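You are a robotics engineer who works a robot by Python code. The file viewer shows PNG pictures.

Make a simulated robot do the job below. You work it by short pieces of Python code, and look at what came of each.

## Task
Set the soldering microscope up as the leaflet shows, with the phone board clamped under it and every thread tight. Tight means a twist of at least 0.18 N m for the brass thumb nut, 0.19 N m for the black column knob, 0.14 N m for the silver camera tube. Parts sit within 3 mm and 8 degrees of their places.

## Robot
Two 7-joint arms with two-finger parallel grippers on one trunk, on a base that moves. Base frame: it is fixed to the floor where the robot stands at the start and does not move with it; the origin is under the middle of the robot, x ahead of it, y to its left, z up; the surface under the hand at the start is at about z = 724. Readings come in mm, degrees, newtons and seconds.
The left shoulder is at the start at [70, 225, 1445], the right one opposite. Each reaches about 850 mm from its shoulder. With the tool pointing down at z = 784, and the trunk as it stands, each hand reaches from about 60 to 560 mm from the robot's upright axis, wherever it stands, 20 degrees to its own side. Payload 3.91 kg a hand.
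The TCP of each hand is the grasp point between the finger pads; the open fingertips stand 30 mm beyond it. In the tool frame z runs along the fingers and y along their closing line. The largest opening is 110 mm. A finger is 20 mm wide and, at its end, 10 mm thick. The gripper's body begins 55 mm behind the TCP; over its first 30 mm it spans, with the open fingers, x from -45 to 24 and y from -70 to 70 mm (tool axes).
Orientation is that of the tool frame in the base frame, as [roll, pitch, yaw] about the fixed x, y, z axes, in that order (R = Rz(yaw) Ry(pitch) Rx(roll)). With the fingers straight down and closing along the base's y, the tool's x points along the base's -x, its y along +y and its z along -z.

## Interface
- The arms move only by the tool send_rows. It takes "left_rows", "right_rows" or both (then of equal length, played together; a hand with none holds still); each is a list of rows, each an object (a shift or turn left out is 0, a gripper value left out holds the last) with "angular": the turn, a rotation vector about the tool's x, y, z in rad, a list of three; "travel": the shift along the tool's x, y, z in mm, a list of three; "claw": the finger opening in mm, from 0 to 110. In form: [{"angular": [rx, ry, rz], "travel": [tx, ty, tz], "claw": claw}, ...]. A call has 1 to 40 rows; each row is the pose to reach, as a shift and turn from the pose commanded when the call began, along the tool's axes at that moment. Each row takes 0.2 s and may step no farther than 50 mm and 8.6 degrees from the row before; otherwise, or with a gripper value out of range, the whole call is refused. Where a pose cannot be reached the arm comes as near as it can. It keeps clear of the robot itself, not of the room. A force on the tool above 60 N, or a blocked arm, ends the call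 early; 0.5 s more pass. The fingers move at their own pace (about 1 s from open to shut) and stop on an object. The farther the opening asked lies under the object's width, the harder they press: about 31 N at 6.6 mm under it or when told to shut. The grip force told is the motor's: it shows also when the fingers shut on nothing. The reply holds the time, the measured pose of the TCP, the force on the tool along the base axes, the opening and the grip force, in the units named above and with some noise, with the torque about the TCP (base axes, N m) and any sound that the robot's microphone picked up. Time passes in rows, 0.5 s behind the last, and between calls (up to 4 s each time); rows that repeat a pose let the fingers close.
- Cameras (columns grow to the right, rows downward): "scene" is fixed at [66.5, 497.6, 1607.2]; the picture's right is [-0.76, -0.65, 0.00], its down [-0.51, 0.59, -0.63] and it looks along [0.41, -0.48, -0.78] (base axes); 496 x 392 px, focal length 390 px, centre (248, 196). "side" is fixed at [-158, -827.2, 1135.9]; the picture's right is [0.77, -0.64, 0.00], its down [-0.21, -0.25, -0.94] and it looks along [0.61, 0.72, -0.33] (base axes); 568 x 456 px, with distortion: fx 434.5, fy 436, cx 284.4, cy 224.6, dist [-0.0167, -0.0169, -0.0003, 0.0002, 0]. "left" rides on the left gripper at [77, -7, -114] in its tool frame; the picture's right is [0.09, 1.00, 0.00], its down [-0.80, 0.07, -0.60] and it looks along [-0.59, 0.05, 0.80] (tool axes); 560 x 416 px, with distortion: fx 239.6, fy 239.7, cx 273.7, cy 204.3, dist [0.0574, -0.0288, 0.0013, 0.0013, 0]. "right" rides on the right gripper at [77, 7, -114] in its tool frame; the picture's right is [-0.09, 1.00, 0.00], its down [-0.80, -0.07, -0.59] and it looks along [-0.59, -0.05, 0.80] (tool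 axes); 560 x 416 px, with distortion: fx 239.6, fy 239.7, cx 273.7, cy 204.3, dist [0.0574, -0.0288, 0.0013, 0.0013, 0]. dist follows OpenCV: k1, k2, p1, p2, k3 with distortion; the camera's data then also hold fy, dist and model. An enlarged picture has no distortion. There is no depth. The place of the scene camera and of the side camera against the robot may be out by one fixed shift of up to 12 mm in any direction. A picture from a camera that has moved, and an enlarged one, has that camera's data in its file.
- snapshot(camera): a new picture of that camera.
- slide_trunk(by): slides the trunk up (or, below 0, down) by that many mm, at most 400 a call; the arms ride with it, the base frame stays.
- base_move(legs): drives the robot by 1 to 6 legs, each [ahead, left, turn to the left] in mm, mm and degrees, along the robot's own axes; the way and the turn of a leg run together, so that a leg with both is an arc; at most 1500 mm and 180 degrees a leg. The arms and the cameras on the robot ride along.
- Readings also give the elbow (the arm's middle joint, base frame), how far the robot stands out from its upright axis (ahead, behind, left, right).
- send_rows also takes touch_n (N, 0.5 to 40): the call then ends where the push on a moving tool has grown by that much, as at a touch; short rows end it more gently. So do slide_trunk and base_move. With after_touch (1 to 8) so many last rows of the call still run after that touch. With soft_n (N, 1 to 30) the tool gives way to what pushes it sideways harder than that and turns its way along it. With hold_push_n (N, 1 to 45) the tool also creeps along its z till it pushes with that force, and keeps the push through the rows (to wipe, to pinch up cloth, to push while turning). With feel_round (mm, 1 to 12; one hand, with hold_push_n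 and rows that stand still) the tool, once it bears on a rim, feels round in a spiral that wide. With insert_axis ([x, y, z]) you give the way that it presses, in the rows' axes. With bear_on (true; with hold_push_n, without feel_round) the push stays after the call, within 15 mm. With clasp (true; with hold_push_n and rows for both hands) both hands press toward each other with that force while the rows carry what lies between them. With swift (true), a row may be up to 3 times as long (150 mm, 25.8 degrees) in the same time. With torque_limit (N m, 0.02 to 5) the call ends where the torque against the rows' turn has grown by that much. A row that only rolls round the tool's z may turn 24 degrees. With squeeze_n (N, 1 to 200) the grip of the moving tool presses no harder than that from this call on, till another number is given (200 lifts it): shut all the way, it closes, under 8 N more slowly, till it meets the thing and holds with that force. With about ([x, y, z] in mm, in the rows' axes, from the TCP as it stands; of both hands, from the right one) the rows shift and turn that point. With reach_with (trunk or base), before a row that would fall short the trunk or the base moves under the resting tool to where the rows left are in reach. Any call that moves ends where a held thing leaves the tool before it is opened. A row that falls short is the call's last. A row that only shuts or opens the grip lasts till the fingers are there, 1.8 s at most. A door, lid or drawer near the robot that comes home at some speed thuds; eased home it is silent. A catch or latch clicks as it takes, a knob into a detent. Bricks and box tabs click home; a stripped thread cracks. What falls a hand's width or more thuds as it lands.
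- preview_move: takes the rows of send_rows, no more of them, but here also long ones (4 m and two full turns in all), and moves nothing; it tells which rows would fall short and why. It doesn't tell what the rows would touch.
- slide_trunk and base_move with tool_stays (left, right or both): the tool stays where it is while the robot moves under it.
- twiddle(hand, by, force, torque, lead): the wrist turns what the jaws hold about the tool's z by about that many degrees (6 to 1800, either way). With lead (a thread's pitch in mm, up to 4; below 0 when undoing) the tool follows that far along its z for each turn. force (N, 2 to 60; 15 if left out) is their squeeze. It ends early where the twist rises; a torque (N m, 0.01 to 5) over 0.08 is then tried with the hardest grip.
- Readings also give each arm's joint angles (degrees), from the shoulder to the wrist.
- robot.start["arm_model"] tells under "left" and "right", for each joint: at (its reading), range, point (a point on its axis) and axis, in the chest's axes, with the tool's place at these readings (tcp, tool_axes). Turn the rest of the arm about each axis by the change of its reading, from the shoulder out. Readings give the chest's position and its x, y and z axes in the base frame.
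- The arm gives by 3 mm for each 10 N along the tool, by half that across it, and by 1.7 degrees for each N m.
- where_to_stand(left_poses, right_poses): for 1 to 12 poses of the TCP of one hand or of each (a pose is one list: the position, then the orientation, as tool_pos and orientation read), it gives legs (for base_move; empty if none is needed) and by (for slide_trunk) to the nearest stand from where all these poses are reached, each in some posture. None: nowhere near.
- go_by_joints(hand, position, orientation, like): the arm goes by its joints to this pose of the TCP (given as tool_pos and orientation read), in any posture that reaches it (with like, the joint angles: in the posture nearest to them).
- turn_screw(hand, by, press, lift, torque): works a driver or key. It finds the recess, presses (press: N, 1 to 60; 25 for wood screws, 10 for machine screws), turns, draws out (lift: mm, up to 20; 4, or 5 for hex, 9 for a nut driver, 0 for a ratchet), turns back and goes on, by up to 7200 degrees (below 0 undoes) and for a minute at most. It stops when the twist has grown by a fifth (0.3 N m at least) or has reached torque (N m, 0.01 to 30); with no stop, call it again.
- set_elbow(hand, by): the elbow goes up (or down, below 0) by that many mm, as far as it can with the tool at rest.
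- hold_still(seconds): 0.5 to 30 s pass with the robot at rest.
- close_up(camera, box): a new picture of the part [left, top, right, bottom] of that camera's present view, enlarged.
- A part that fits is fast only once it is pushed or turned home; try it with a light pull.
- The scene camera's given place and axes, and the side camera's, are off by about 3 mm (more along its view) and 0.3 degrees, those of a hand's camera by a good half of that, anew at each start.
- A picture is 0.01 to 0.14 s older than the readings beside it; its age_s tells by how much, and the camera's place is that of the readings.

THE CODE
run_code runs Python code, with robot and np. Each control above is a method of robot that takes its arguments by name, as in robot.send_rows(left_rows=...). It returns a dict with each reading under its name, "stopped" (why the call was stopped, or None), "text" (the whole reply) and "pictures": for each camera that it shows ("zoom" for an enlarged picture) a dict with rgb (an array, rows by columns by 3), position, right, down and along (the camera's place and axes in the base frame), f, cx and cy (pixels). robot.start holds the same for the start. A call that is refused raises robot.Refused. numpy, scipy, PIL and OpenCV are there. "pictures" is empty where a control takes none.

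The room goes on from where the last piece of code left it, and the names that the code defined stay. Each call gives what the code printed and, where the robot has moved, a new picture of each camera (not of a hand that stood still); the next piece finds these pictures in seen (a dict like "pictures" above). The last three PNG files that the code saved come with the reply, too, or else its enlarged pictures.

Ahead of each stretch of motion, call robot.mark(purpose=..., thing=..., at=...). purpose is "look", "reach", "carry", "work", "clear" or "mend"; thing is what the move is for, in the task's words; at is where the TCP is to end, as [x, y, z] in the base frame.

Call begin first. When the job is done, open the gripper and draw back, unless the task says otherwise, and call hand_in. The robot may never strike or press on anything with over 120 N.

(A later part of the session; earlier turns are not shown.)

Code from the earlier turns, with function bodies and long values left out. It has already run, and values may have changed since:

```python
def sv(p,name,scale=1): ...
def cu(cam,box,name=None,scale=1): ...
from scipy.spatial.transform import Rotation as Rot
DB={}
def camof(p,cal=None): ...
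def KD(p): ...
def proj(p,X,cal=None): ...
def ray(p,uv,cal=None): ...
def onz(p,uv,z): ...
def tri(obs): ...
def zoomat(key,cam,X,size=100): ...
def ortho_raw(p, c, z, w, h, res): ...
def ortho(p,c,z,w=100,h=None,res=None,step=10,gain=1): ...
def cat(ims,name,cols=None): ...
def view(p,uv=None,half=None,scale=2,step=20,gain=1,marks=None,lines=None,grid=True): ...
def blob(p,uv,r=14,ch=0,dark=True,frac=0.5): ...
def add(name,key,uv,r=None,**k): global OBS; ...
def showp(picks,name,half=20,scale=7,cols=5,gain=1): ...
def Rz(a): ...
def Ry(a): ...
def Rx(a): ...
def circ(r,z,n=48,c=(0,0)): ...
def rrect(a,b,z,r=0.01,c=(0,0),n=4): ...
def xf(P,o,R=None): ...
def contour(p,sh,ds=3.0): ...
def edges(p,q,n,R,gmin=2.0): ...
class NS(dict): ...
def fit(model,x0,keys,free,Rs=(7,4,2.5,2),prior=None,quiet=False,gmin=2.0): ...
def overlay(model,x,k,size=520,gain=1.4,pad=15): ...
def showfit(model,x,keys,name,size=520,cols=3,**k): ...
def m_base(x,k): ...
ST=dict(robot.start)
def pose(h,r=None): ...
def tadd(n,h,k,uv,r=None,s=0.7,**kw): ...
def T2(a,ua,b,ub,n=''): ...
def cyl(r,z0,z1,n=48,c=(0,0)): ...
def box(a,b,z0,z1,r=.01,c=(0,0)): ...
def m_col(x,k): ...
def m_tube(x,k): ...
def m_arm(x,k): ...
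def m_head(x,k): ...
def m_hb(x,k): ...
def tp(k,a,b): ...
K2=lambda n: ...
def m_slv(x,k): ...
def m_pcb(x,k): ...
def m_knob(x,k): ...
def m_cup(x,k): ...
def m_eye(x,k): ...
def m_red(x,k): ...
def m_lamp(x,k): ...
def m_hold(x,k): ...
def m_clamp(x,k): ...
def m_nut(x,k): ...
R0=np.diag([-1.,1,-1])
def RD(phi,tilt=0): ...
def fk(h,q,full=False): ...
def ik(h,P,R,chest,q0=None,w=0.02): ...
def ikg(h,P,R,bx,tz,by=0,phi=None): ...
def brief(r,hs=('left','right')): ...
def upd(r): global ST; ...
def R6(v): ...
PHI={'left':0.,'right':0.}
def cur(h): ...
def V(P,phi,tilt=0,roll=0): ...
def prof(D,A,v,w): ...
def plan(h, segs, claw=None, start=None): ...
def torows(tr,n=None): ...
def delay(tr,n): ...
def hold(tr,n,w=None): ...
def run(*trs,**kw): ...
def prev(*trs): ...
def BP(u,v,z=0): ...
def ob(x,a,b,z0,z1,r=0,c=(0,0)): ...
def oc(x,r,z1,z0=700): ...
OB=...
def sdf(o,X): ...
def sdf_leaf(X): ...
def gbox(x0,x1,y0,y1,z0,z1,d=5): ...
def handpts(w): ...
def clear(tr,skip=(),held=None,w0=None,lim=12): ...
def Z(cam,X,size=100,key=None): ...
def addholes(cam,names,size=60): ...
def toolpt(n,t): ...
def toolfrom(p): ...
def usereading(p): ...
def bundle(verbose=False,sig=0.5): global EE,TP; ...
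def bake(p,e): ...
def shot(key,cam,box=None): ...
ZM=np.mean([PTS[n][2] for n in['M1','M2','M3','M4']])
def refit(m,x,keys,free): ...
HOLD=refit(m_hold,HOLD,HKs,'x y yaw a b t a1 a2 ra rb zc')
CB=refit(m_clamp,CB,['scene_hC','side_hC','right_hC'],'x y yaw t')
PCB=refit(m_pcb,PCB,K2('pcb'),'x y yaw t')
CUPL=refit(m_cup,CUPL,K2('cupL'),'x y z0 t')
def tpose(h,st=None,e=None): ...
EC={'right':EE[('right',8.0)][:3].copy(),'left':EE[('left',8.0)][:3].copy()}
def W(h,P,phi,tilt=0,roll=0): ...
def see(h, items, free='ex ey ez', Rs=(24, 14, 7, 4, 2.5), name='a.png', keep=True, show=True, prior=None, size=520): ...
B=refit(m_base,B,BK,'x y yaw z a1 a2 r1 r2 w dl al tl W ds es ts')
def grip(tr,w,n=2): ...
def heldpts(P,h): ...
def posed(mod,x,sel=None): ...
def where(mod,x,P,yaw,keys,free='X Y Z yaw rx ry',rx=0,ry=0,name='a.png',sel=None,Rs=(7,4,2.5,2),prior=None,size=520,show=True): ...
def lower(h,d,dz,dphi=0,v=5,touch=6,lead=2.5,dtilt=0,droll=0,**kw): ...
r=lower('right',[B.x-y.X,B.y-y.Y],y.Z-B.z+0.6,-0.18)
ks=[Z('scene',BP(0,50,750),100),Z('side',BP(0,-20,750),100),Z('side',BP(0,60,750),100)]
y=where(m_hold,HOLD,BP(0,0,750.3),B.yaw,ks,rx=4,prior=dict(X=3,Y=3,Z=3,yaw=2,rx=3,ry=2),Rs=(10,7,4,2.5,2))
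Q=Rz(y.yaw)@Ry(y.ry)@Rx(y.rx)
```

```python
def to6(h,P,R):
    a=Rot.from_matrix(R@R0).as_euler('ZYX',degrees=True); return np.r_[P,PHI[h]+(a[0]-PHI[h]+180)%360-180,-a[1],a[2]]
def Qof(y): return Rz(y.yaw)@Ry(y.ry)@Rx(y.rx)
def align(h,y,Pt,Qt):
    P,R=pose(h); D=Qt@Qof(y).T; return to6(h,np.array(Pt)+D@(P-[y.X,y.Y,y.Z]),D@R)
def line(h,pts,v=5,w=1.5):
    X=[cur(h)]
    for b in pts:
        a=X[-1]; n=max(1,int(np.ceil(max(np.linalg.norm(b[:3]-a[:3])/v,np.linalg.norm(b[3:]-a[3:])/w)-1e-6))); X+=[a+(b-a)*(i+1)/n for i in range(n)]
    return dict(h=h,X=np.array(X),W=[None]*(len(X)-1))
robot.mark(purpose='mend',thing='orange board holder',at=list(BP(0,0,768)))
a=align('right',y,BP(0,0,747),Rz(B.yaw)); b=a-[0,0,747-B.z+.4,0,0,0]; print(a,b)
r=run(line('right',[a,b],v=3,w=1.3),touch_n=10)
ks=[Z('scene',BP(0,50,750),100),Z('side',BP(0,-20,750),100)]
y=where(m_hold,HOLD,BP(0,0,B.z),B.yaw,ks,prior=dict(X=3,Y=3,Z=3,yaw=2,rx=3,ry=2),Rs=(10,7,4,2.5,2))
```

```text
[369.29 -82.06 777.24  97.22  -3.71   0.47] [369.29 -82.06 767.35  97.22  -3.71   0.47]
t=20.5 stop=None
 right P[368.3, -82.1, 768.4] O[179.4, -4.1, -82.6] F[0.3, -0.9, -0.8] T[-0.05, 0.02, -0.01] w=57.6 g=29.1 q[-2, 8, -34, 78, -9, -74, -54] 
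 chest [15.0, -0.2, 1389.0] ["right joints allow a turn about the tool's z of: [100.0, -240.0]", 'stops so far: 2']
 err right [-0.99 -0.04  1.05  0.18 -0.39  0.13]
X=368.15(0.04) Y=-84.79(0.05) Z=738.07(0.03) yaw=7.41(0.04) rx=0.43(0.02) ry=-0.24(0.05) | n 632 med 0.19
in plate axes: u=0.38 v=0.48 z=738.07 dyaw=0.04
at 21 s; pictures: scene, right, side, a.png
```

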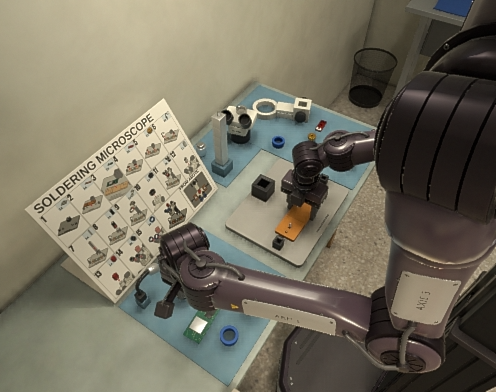

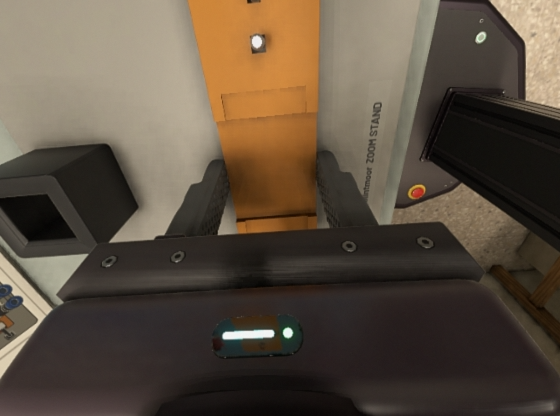

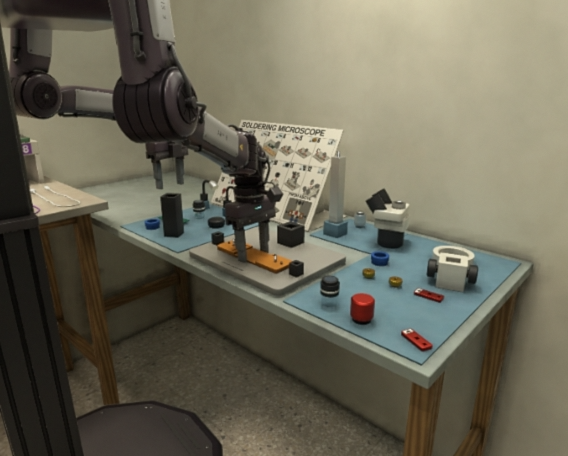

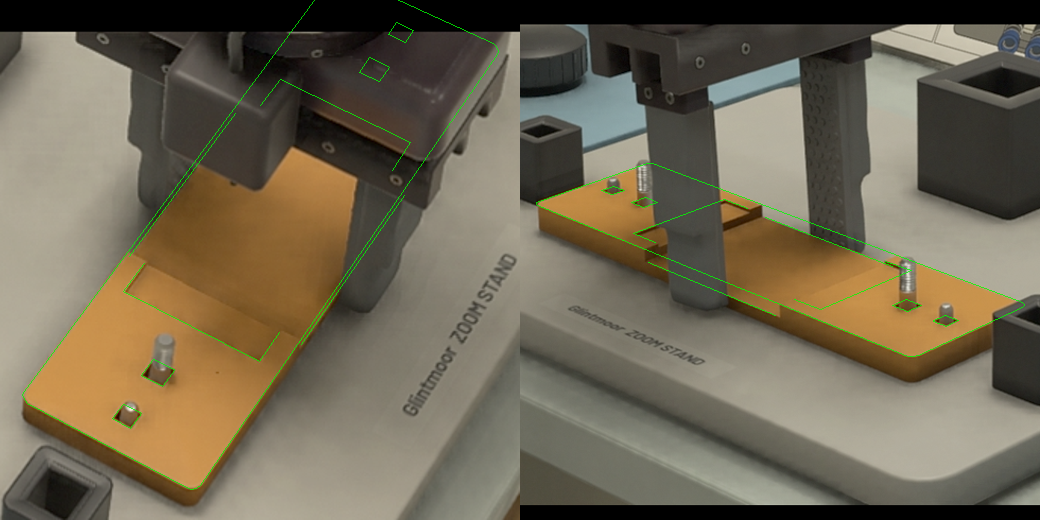

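```python
def prevseq(h,poses,step=50):
    X=[cur(h)]
    for b in poses:
        a=X[-1];n=max(1,int(np.ceil(np.linalg.norm(np.array(b[3:])-a[3:])/step)));X+=[a+(np.array(b)-a)*(i+1)/n for i in range(n)]
    tr=dict(h=h,X=np.array(X),W=[None]*(len(X)-1)); print(len(X)-1,'rows:',robot.preview_move(**{h+'_rows':torows(tr)})['text'])
pl=BP(0,68.2,779)
prevseq('right',[V([368,-85,830],97),V([387,-505,830],74.5),V([387,-505,754],74.5),V([387,-505,830],74.5),V([pl[0],pl[1],830],-82.6),V(pl,-82.6)])
shot('lk1','left',[165,40,385,203])
see('left',[(m_pcb,PCB,['lk1']),(m_cup,CUPL,['lk1'])])
```

```text
9 rows: every row is in reach
ex=-0.68(0.02) ey=-0.73(0.03) ez=1.78(0.08) | n 979 med 0.32
true tool [361.52 308.57 860.08] phi -77.30
at 21 s; pictures: scene, side, a.png
```

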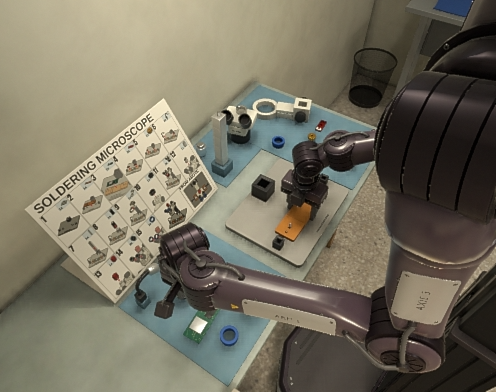

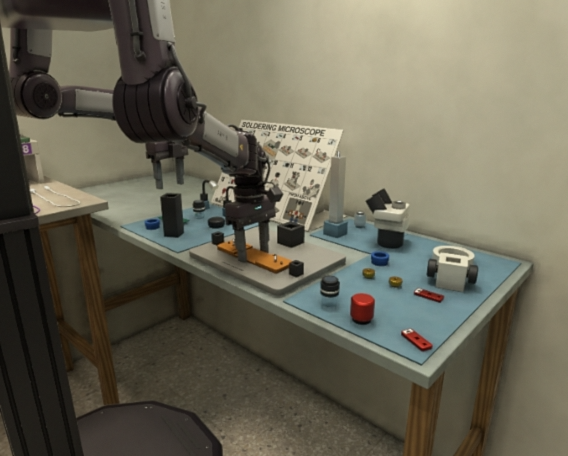

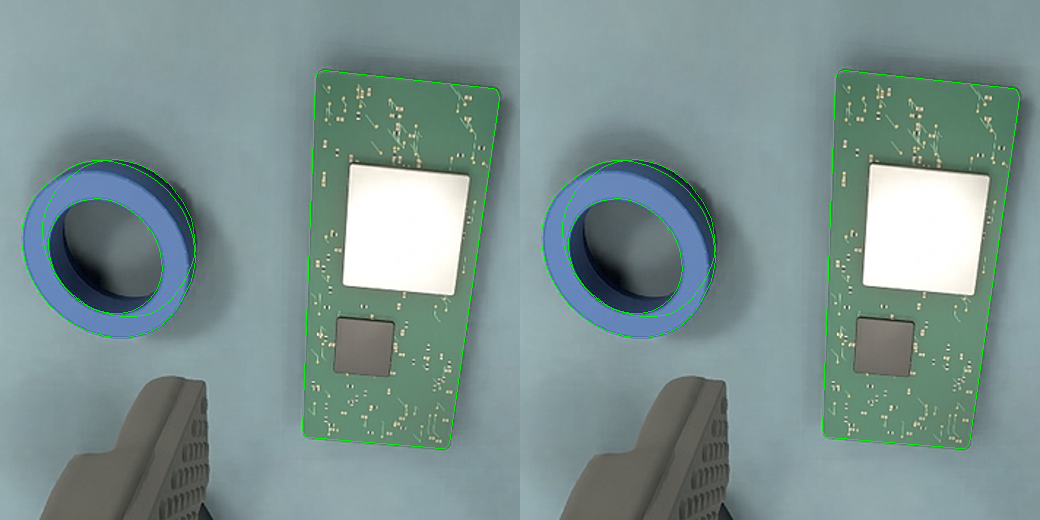

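```python
OB['holder']=ob(B,58,196,700,B.z+10.2,3)
c=cur('right')
tR=plan('right',[(V(c[:3]+[0,2,62],c[3],-2),0,30),(W('right',[CB.x,CB.y,830],90+CB.yaw),2),(W('right',[CB.x,CB.y,795],90+CB.yaw),3,25)],claw=[(.4,42)])
tR=grip(tR,74,1)
tL=plan('left',[(W('left',[PCB.x,PCB.y,PCB.t-3.3+30],PCB.yaw-90),0,30)])
clear(tR,skip=['holder','base'],w0=74);clear(tL,skip=['table'])
robot.mark(purpose='clear',thing='orange board holder',at=[CB.x,CB.y,795])
n=len(tR['W'])-len(tL['W'])
r=run(tR,delay(tL,n))
shot('lk1','left',[150,0,400,185]); shot('rk1','right',[160,20,380,183])
see('left',[(m_pcb,PCB,['lk1'])],name='a.png')
see('right',[(m_clamp,CB,['rk1'])],name='b.png')
k=Z('side',[PCB.x,PCB.y,740],100)
ks=[Z('scene',BP(0,50,750),100),Z('scene',BP(0,-50,750),100),Z('side',BP(0,-20,750),100)]
YH=where(m_hold,HOLD,BP(0,0,B.z),B.yaw,ks,name='c.png')
```

```text
clear right 16 rows {}
clear left 6 rows {'eyeL': (11.7, 6), 'cupL': (9.3, 6), 'pcb': (8.3, 6)}
t=24.6 stop=None
 right P[385.4, -506.7, 794.2] O[179.8, 0.0, -105.4] F[0.1, 0.2, -0.8] T[0.01, 0.01, -0.01] w=42.2 g=0.0 q[4, 15, 38, 62, -31, -72, -84]
 left P[361.7, 304.8, 757.1] O[-179.9, 0.0, 102.7] F[-0.3, 0.7, -0.2] T[-0.02, -0.01, -0.01] w=62.4 g=0.1 q[-12, 10, 8, 79, -29, -66, -57] 
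 chest [14.3, 0.4, 1388.4] ["left joints allow a turn about the tool's z of: [230.0, -100.0]", "right joints allow a turn about the tool's z of: [360.0, -170.0]", 'stops so far: 2']
 err right [-2.05 -1.73 -1.22  0.13 -0.    0.2 ]
 err left [-1.38 -2.7   0.42  0.05 -0.   -0.1 ]
ex=0.56(0.02) ey=3.45(0.04) ez=16.16(0.17) | n 173 med 0.13
true tool [362.26 308.25 773.26] phi -77.30
ex=0.56(0.04) ey=-0.06(0.08) ez=-0.84(0.21) | n 210 med 0.17
true tool [ 385.96 -506.76  793.36] phi 74.60
X=367.85(0.02) Y=-84.85(0.03) Z=737.23(0.02) yaw=7.52(0.02) rx=0.05(0.02) ry=0.06(0.04) | n 1192 med 0.14
in plate axes: u=0.07 v=0.46 z=737.23 dyaw=0.16
at 25 s; pictures: scene, right, left, side, a.png, b.png, c.png
```

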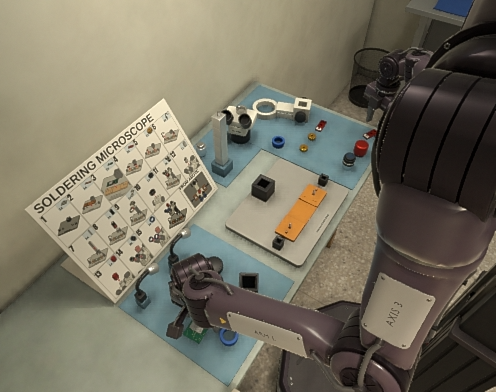

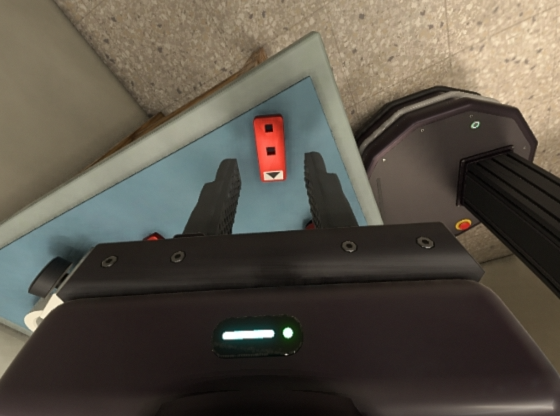

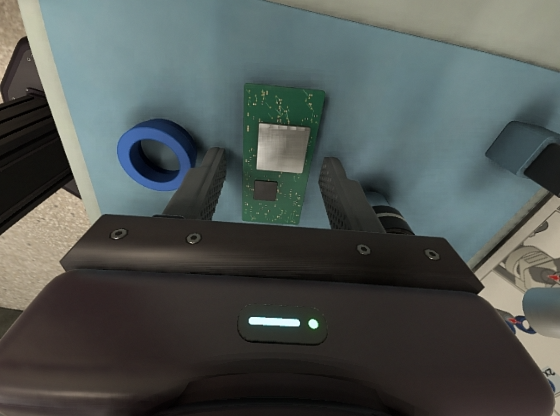

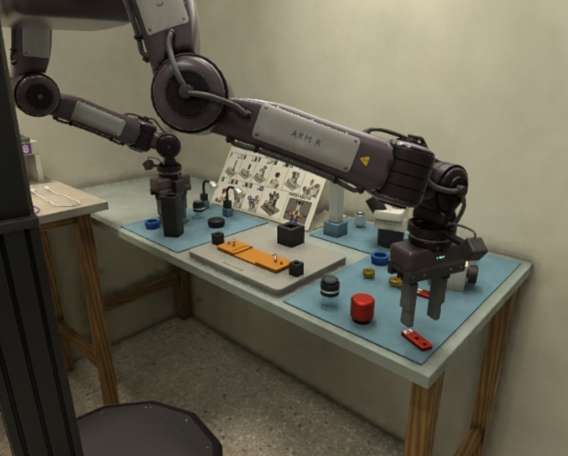

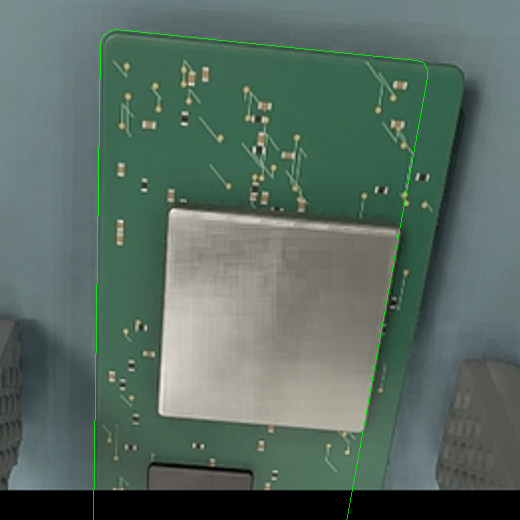

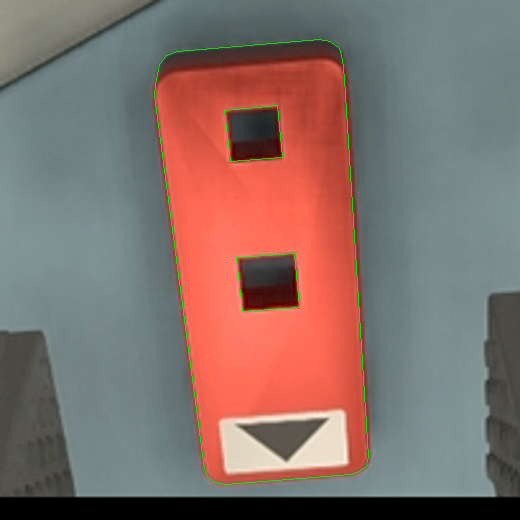

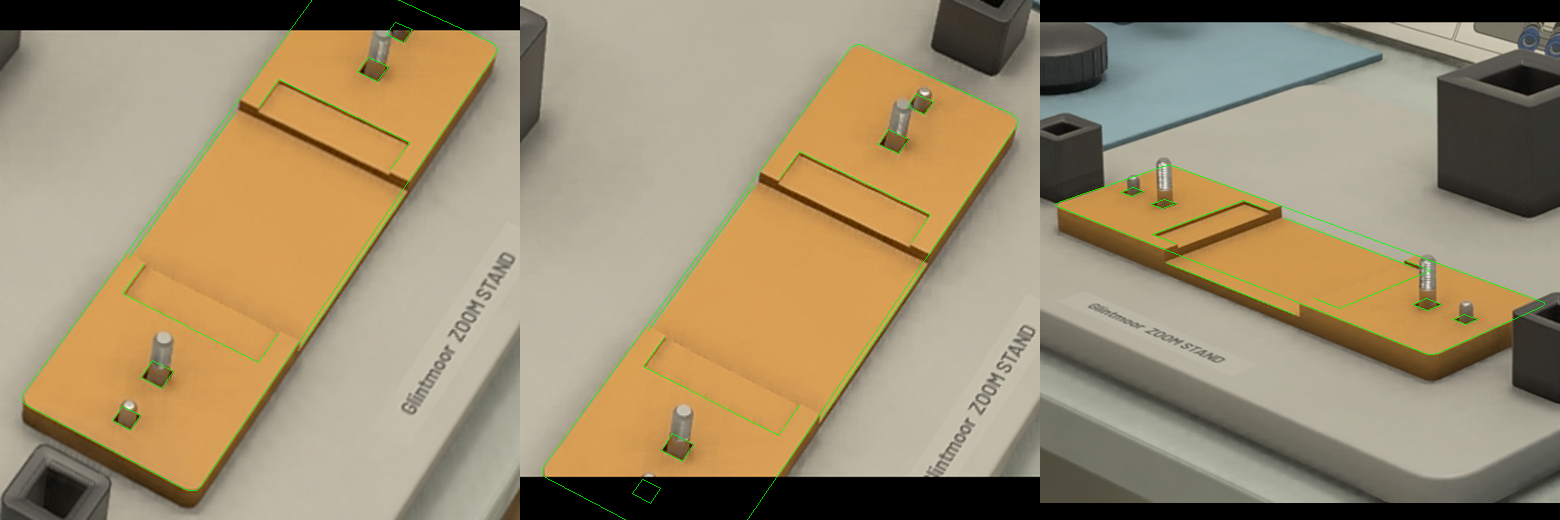

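```python
EC['left']=np.array([0,0.,0.5])
shot('lk1','left',[195,70,395,222]); shot('lk2','left',[105,110,225,199])
y=see('left',[(m_pcb,PCB,['lk1']),(m_cup,CUPL,['lk2'])],name='a.png',Rs=(9,6,4,2.5))
P,R=tpose('left'); w=ST['left_grip_width']/2+1
ims=[]
for c in('side','scene'):
    k=Z(c,[PCB.x,PCB.y,740],100);p=DB[k]
    L=[proj(p,xf([[9.7,sg*w,10],[9.7,sg*w,30],[-9.7,sg*w,30],[-9.7,sg*w,10]],P,R)) for sg in(1,-1)]
    ims.append(view(p,(270,210),130,3,50,1.6,lines=L,grid=False))
cat(ims,'b.png')
```

```text
ex=-0.73(0.01) ey=0.78(0.01) ez=0.70(0.02) | n 950 med 0.34
true tool [360.97 305.58 757.8 ] phi -77.30
at 25 s; pictures: a.png, b.png
```

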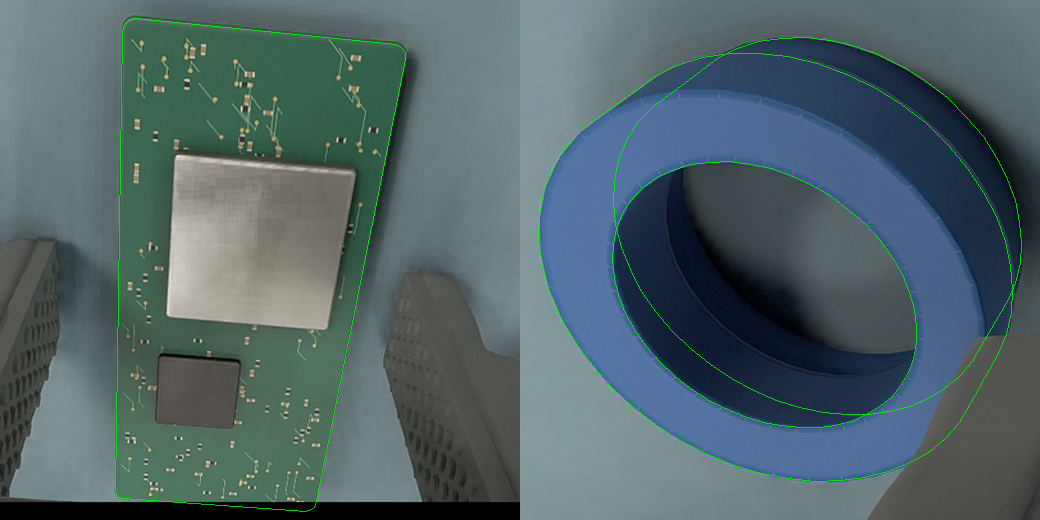

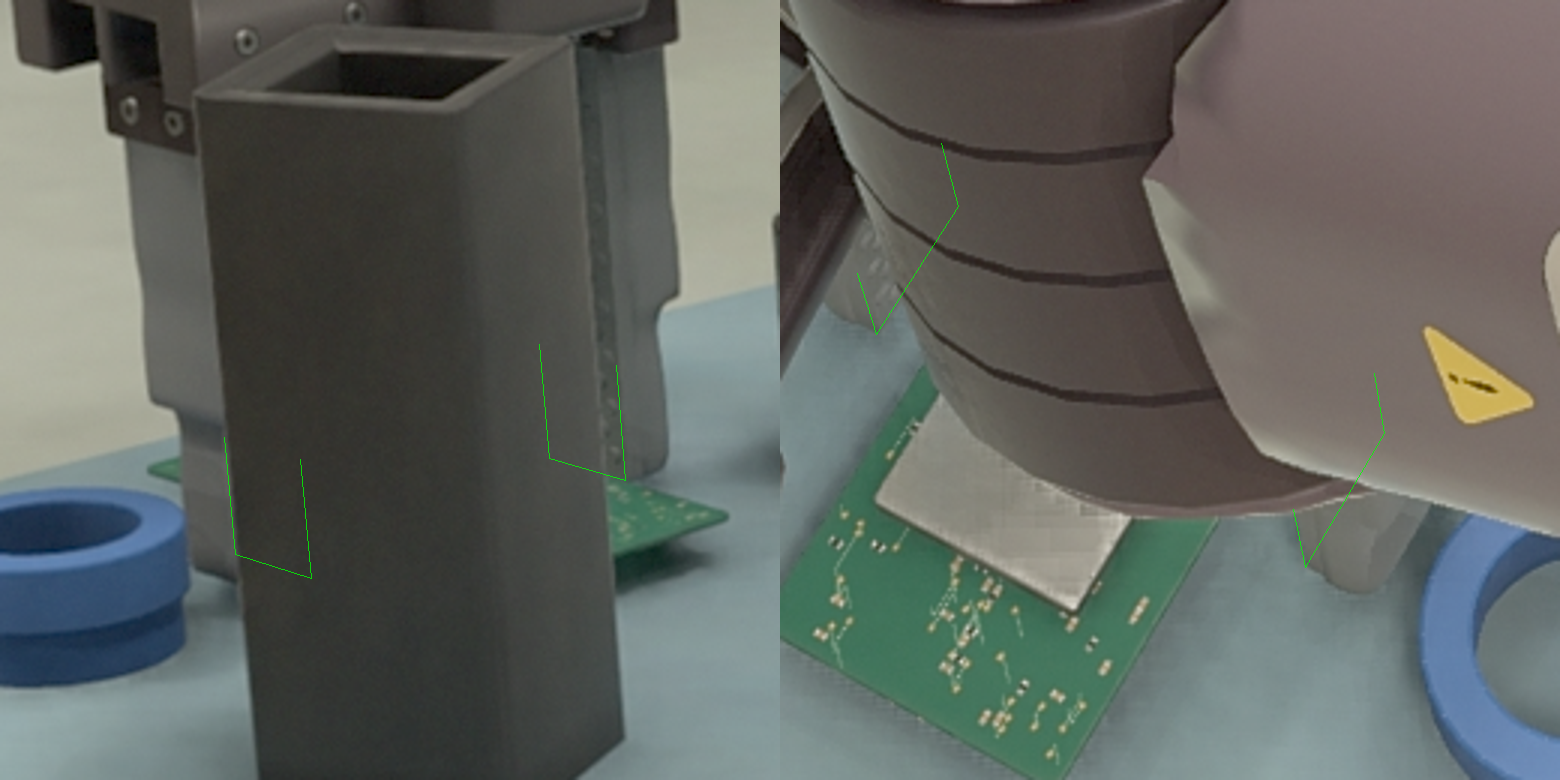

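```python
def pickplan(h,g,w,segs,claw=None):
    # one row to the grasp pose, one row to shut, then the carry
    t=plan(h,segs,claw=claw,start=g); c=cur(h)
    return dict(h=h,X=np.r_[[c,g],t['X'][:1],t['X'][1:]],W=[None,w]+t['W'])
g=W('left',[PCB.x,PCB.y,PCB.t+26.7],PCB.yaw-90)
HP=(xf(gbox(-22,22,-48,48,PCB.t-1.5,PCB.t+3),[PCB.x,PCB.y,0],PCB.yaw)-[PCB.x,PCB.y,PCB.t+26.7])@R6(g)
EC['left']=np.array([-.3,0.2,1.0])
tg=W('left',[YH.X,YH.Y,779.7],YH.yaw-90)
t=pickplan('left',g,30,[(g+[0,0,60,0,0,0],0,30),(V([400,200,835],g[3]-2),3),(V([tg[0],tg[1],825],tg[3]),2.5),(tg,2,22)])
clear(t,skip=['pcb','table'],held=HP,w0=44,lim=20); prev(t)
```

```text
clear left 17 rows {'eyeL': (18.3, 3), 'cupL': (15.8, 1), 'slv': (11.2, 4), 'held:studL': (17.2, 16), 'held:studR': (17.5, 17), 'holder': (1.0, 17), 'held:holder': (2.8, 17), 'base': (11.1, 17), 'held:base': (12.9, 17)}
17 rows: every row is in reach
at 25 s; pictures: scene, side
```

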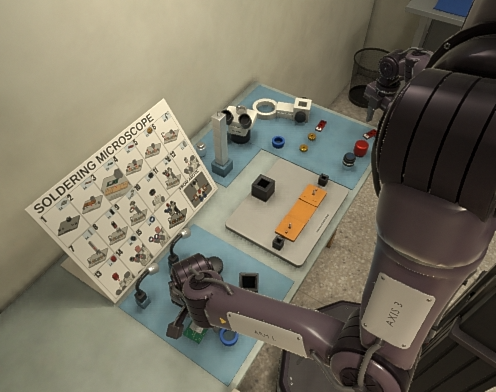

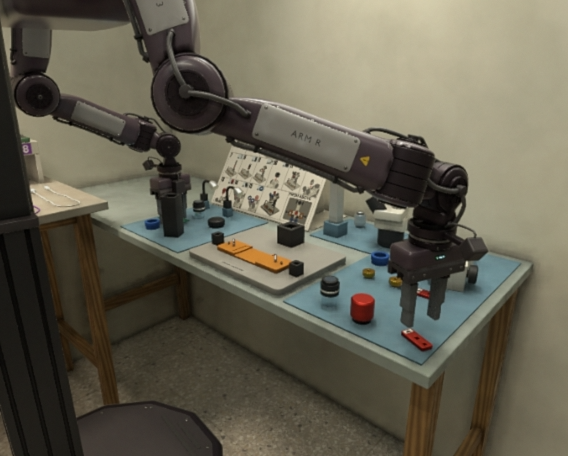

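```python
robot.mark(purpose='carry',thing='phone board',at=[YH.X,YH.Y,774])
r=run(t,squeeze_n=15)
HOLD2=NS(HOLD,x=YH.X,y=YH.Y,yaw=YH.yaw,t=HOLD.t-ZM+YH.Z,zc=HOLD.zc-ZM+YH.Z)
ks=[Z('scene',BP(0,0,750),100),Z('side',BP(0,0,750),100)]
y=where(m_pcb,PCB,[YH.X,YH.Y,753-(PCB.t-ZM)],YH.yaw,ks)
shot('lk1','left',[170,0,420,222]); view(DB['lk1'],scale=1.6,grid=False).save('b.png')
```

```text
t=29.9 stop=None
 left P[369.5, -86.0, 779.8] O[180.0, 0.1, 97.7] F[0.1, -0.1, -0.3] T[0.0, 0.01, 0.01] w=43.1 g=14.3 q[12, -7, -49, 59, -15, -70, -18] 
 chest [13.9, -2.8, 1389.6] ["left joints allow a turn about the tool's z of: [250.0, 0.0]", 'stops so far: 2']
 err left [ 1.35 -0.95  1.1   0.18  0.1   0.  ]
X=368.55(0.06) Y=-86.24(0.08) Z=743.78(0.04) yaw=7.94(0.10) rx=-0.25(0.06) ry=-1.15(0.09) | n 281 med 0.20
in plate axes: u=0.59 v=-1.01 z=743.78 dyaw=0.57
at 30 s; pictures: scene, left, side, a.png, b.png
```

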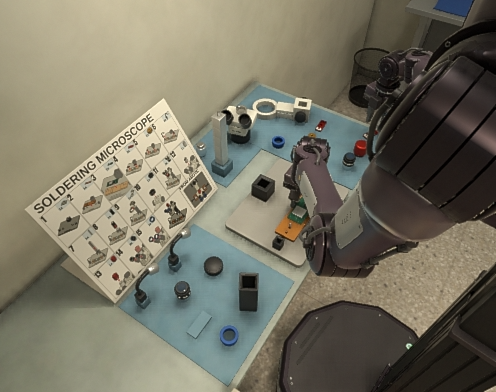

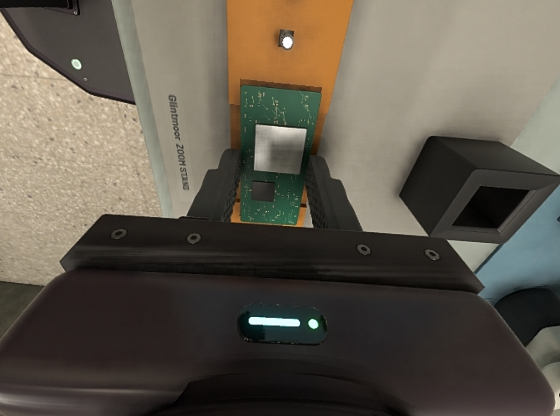

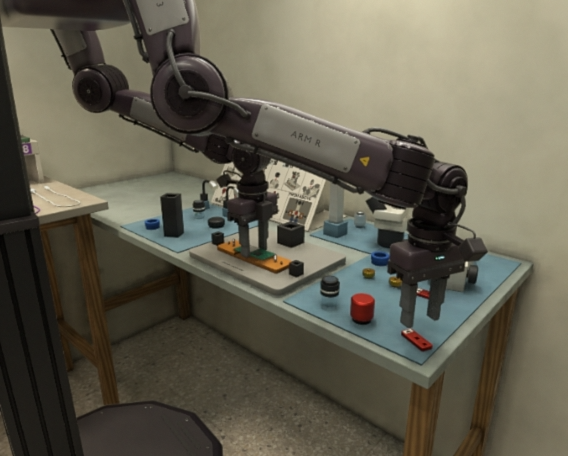

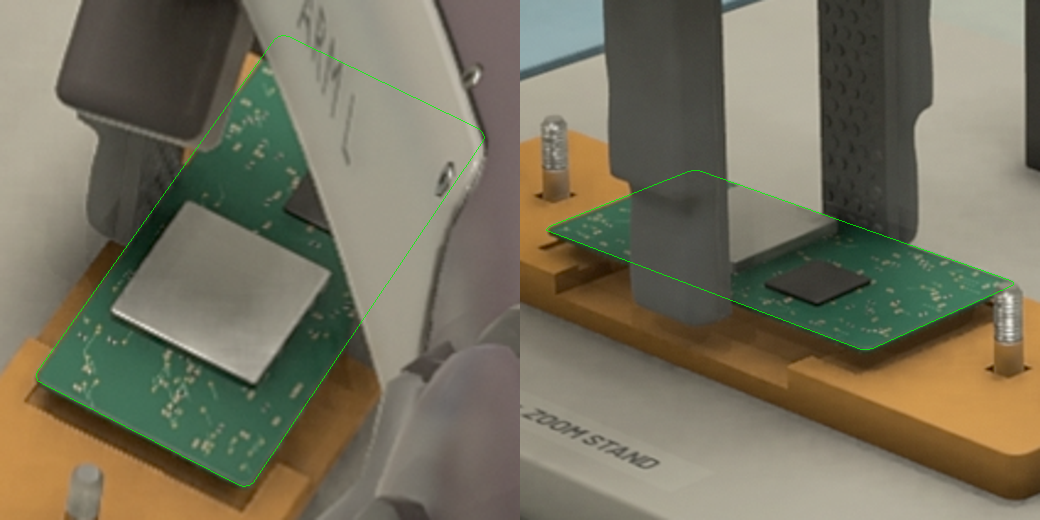

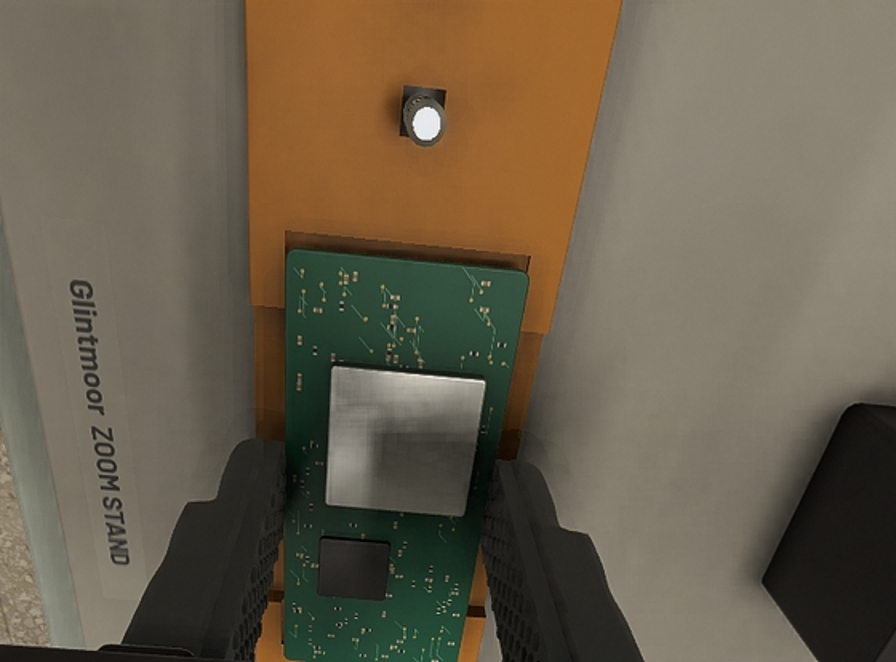

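```python
def m_holdtop(x,k):
    S=m_hold(x,k); T=lambda P:xf(P,[x.x,x.y,0],x.yaw)
    return [S[0],('line',T([[x.ra/2,x.rb/2,x.t],[-x.ra/2,x.rb/2,x.t]])),S[1]]
def m_sock(x,k): return [('hull',xf(box(x.W,x.W,x.z,x.ts,3,(x.ds,0)),[x.x,x.y,0],x.yaw))]
shot('lk2','left',[385,115,560,245]); shot('lk3','left',[205,20,365,139])
EC['left']=np.array([-.8,0,-.3])
see('left',[(m_holdtop,HOLD2,['lk3']),(m_sock,B,['lk2'])],free='ex ey ez rz',Rs=(12,7,4,2.5),name='b.png')
bake(DB['lk1'],EE[('left',ST['time'])])
y=where(m_pcb,PCB,[y.X,y.Y,y.Z],y.yaw,ks+['lk1'],Rs=(4,3,2))
print(y.X-YH.X,y.Y-YH.Y,y.yaw-YH.yaw,'top',y.Z+PCB.t-ZM,'holder top',HOLD2.t)
```

```text
ex=-1.08(0.01) ey=-0.09(0.01) ez=-0.93(0.02) rz=-0.04(0.01) | n 717 med 0.30
true tool [368.42 -86.09 778.87] phi -82.34
X=368.48(0.03) Y=-86.17(0.03) Z=743.80(0.04) yaw=7.81(0.05) rx=-0.28(0.06) ry=-1.15(0.10) | n 494 med 0.19
in plate axes: u=0.53 v=-0.93 z=743.80 dyaw=0.45
0.6288261203749244 -1.3185182282186076 0.292988354737969 top 752.7308270445183 holder top 747.496058157585
at 30 s; pictures: b.png, a.png
```

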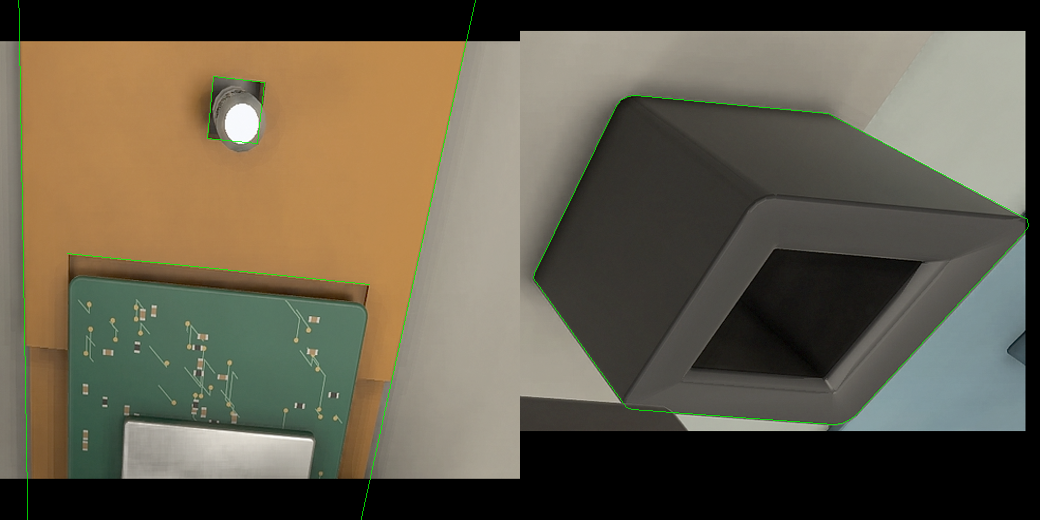

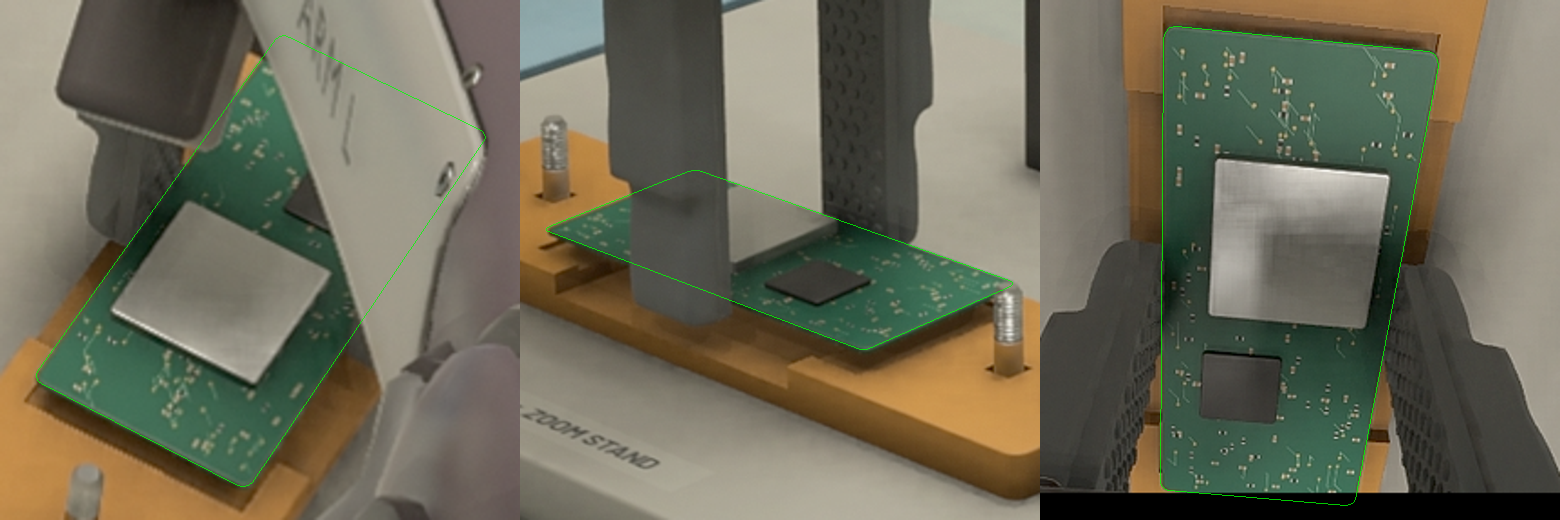

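```python
a=align('left',y,[YH.X,YH.Y,y.Z-2],Rz(YH.yaw)@Ry(-.6)); b=a-[0,0,3.3,0,0,0]
r=run(line('left',[a,b],v=2.6),touch_n=4)
ks=[Z('scene',BP(0,0,750),100),Z('side',BP(0,0,750),100)]
shot('lk1','left',[170,0,420,222]);shot('lk2','left',[385,115,560,245]); shot('lk3','left',[205,20,365,139])
see('left',[(m_holdtop,HOLD2,['lk3']),(m_sock,B,['lk2'])],free='ex ey ez rz',Rs=(12,7,4,2.5),name='b.png')
bake(DB['lk1'],EE[('left',ST['time'])])
y=where(m_pcb,PCB,[YH.X,YH.Y,y.Z-5],YH.yaw,ks+['lk1'],Rs=(5,3,2))
print(y.X-YH.X,y.Y-YH.Y,y.yaw-YH.yaw,'top',y.Z+PCB.t-ZM,'holder top',HOLD2.t)
```

```text
t=30.9 stop=None
 left P[369.2, -84.9, 773.4] O[-179.7, -0.4, 97.2] F[-0.9, -0.9, -0.7] T[0.03, -0.02, 0.0] w=43.1 g=14.3 q[13, -7, -49, 57, -16, -70, -19] 
 chest [13.6, -3.1, 1389.5] ["left joints allow a turn about the tool's z of: [250.0, 0.0]", 'stops so far: 2']
 err left [-0.04 -0.08 -1.09 -0.21 -0.22  0.25]
ex=-0.88(0.02) ey=0.23(0.01) ez=0.44(0.02) rz=0.02(0.01) | n 637 med 0.30
true tool [368.32 -84.67 773.84] phi -82.78
X=368.10(0.03) Y=-84.06(0.03) Z=738.84(0.04) yaw=7.31(0.05) rx=0.31(0.07) ry=-0.76(0.12) | n 490 med 0.23
in plate axes: u=0.42 v=1.20 z=738.84 dyaw=-0.06
0.25084707441379805 0.7841040343467967 -0.21371773749643808 top 747.7727335098532 holder top 747.496058157585
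at 31 s; pictures: scene, left, side, b.png, a.png
```

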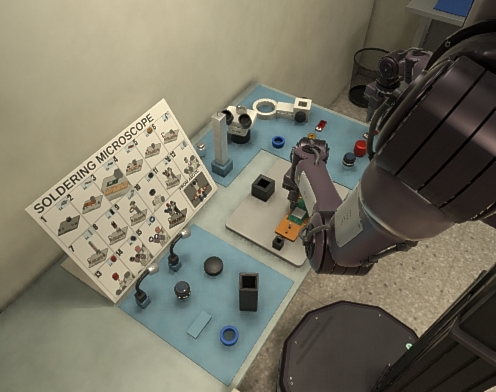

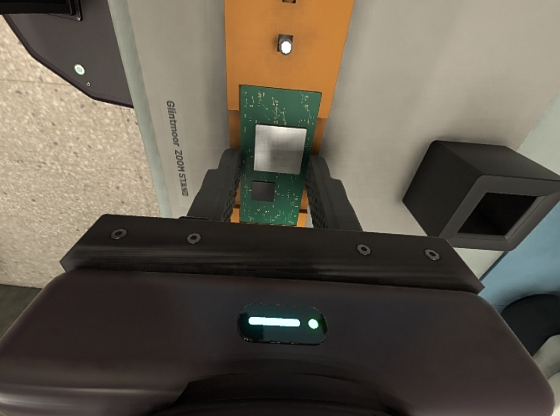

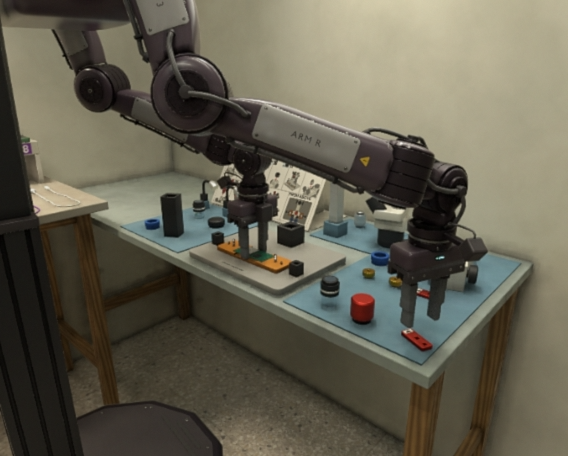

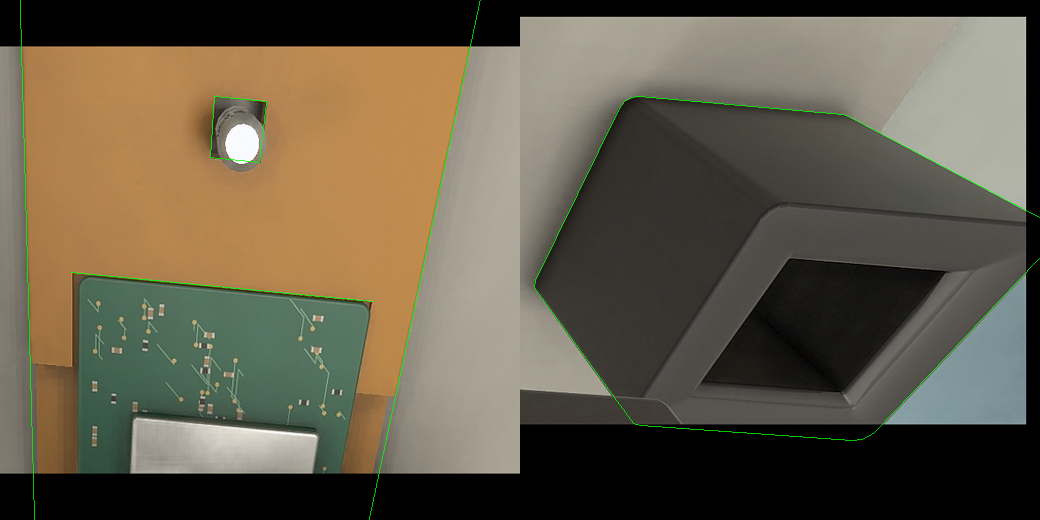

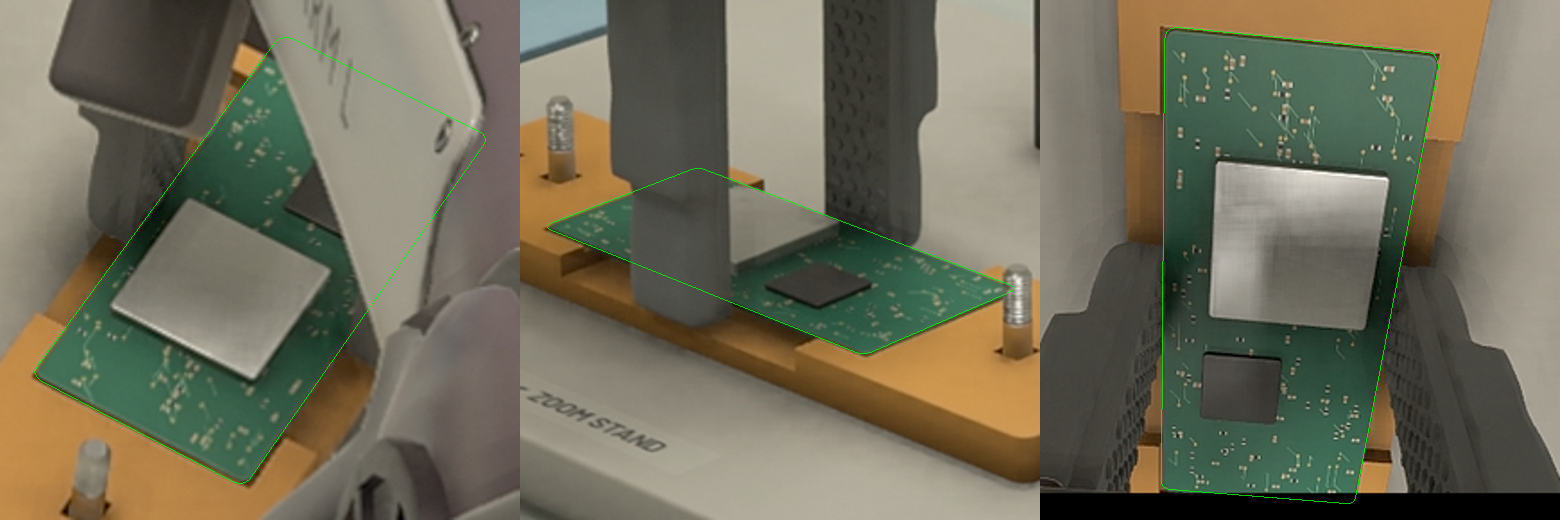

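```python
k=Z('left',xf([0,48,747.5],[YH.X,YH.Y,0],YH.yaw),55)
cat([view(DB[k],scale=1.5,grid=False,gain=1.3),view(DB[ks[1]],(290,235),(140,100),3,grid=False,gain=1.4)],'a.png')
```

```text
at 31 s; pictures: a.png
```

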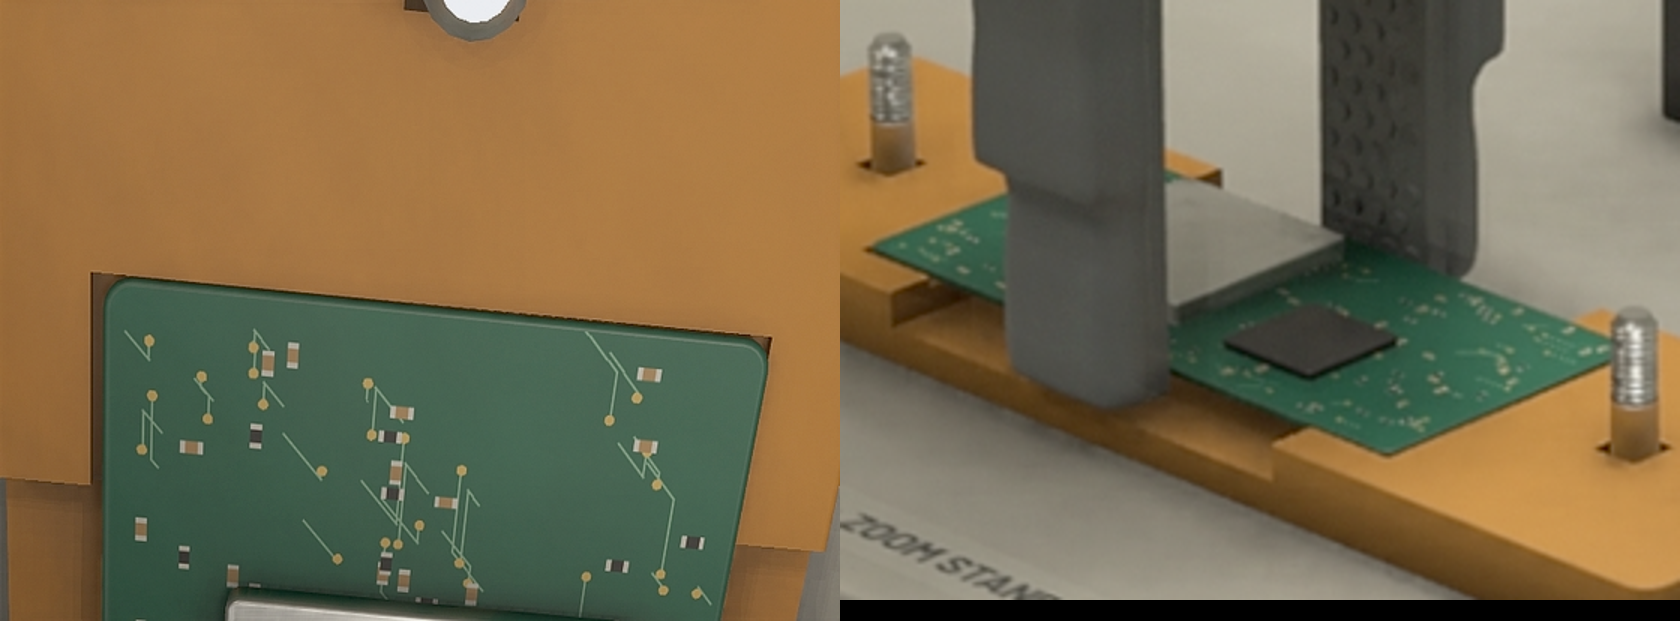

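```python
c=cur('left'); g=c+[-.2,-.55,-.5,0,0,0]
tL=pickplan('left',g,56,[(V(g[:3]+[0,0,105],g[3]),0,36),(V([323,295,905],-82.6),3)])
gR=W('right',[CB.x,CB.y,ZM+31],90+CB.yaw)
tR=plan('right',[(gR,0,20)])
clear(tL,skip=['holder','base','pcb'],w0=56,lim=20); clear(tR,skip=['table'])
robot.mark(purpose='clear',thing='phone board',at=[323,295,905])
r=run(tL,delay(tR,len(tL['W'])-len(tR['W'])))
ks=[Z('scene',BP(0,0,750),100),Z('side',BP(0,0,750),100)]
YP=where(m_pcb,PCB,[YH.X,YH.Y,y.Z],YH.yaw,ks,Rs=(5,3,2))
print(YP.X-YH.X,YP.Y-YH.Y,YP.yaw-YH.yaw,'top',YP.Z+PCB.t-ZM,'holder top',HOLD2.t)
shot('rk1','right',[170,50,370,199])
see('right',[(m_clamp,CB,['rk1'])],name='b.png',Rs=(12,7,4,2.5))
```

```text
clear left 16 rows {'table': (19.7, 1)}
clear right 4 rows {'clB': (10.5, 3)}
t=36.7 stop=None
 left P[322.4, 299.5, 905.2] O[-179.8, 0.1, 97.3] F[-0.1, 0.0, 0.4] T[-0.05, 0.0, 0.02] w=56.0 g=0.1 q[59, 70, -102, 113, -54, -24, 43]
 right P[388.1, -504.6, 756.3] O[-179.9, -0.1, -106.0] F[-0.3, -0.2, -0.5] T[-0.01, 0.02, -0.01] w=42.2 g=0.0 q[6, 17, 32, 52, -26, -64, -85] 
 chest [15.5, -0.1, 1390.7] ["left joints allow a turn about the tool's z of: [220.0, -130.0]", "right joints allow a turn about the tool's z of: [360.0, -220.0]", 'stops so far: 2']
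 err left [-0.6  4.5  0.2 -0.1  0.1 -0.2]
 err right [ 1.4   0.45  1.63 -0.47 -0.1  -0.1 ]
X=368.65(0.18) Y=-82.92(0.27) Z=737.64(0.13) yaw=7.72(0.17) rx=0.35(0.05) ry=-0.14(0.09) | n 209 med 0.16
in plate axes: u=1.11 v=2.27 z=737.64 dyaw=0.36
0.7975961902727704 1.927008266137264 0.2020803530638382 top 746.5630615462785 holder top 747.496058157585
ex=0.83(0.04) ey=-0.23(0.09) ez=-1.88(0.24) | n 235 med 0.29
true tool [ 388.93 -504.83  754.42] phi 74.00
at 37 s; pictures: scene, right, left, side, a.png, b.png
```

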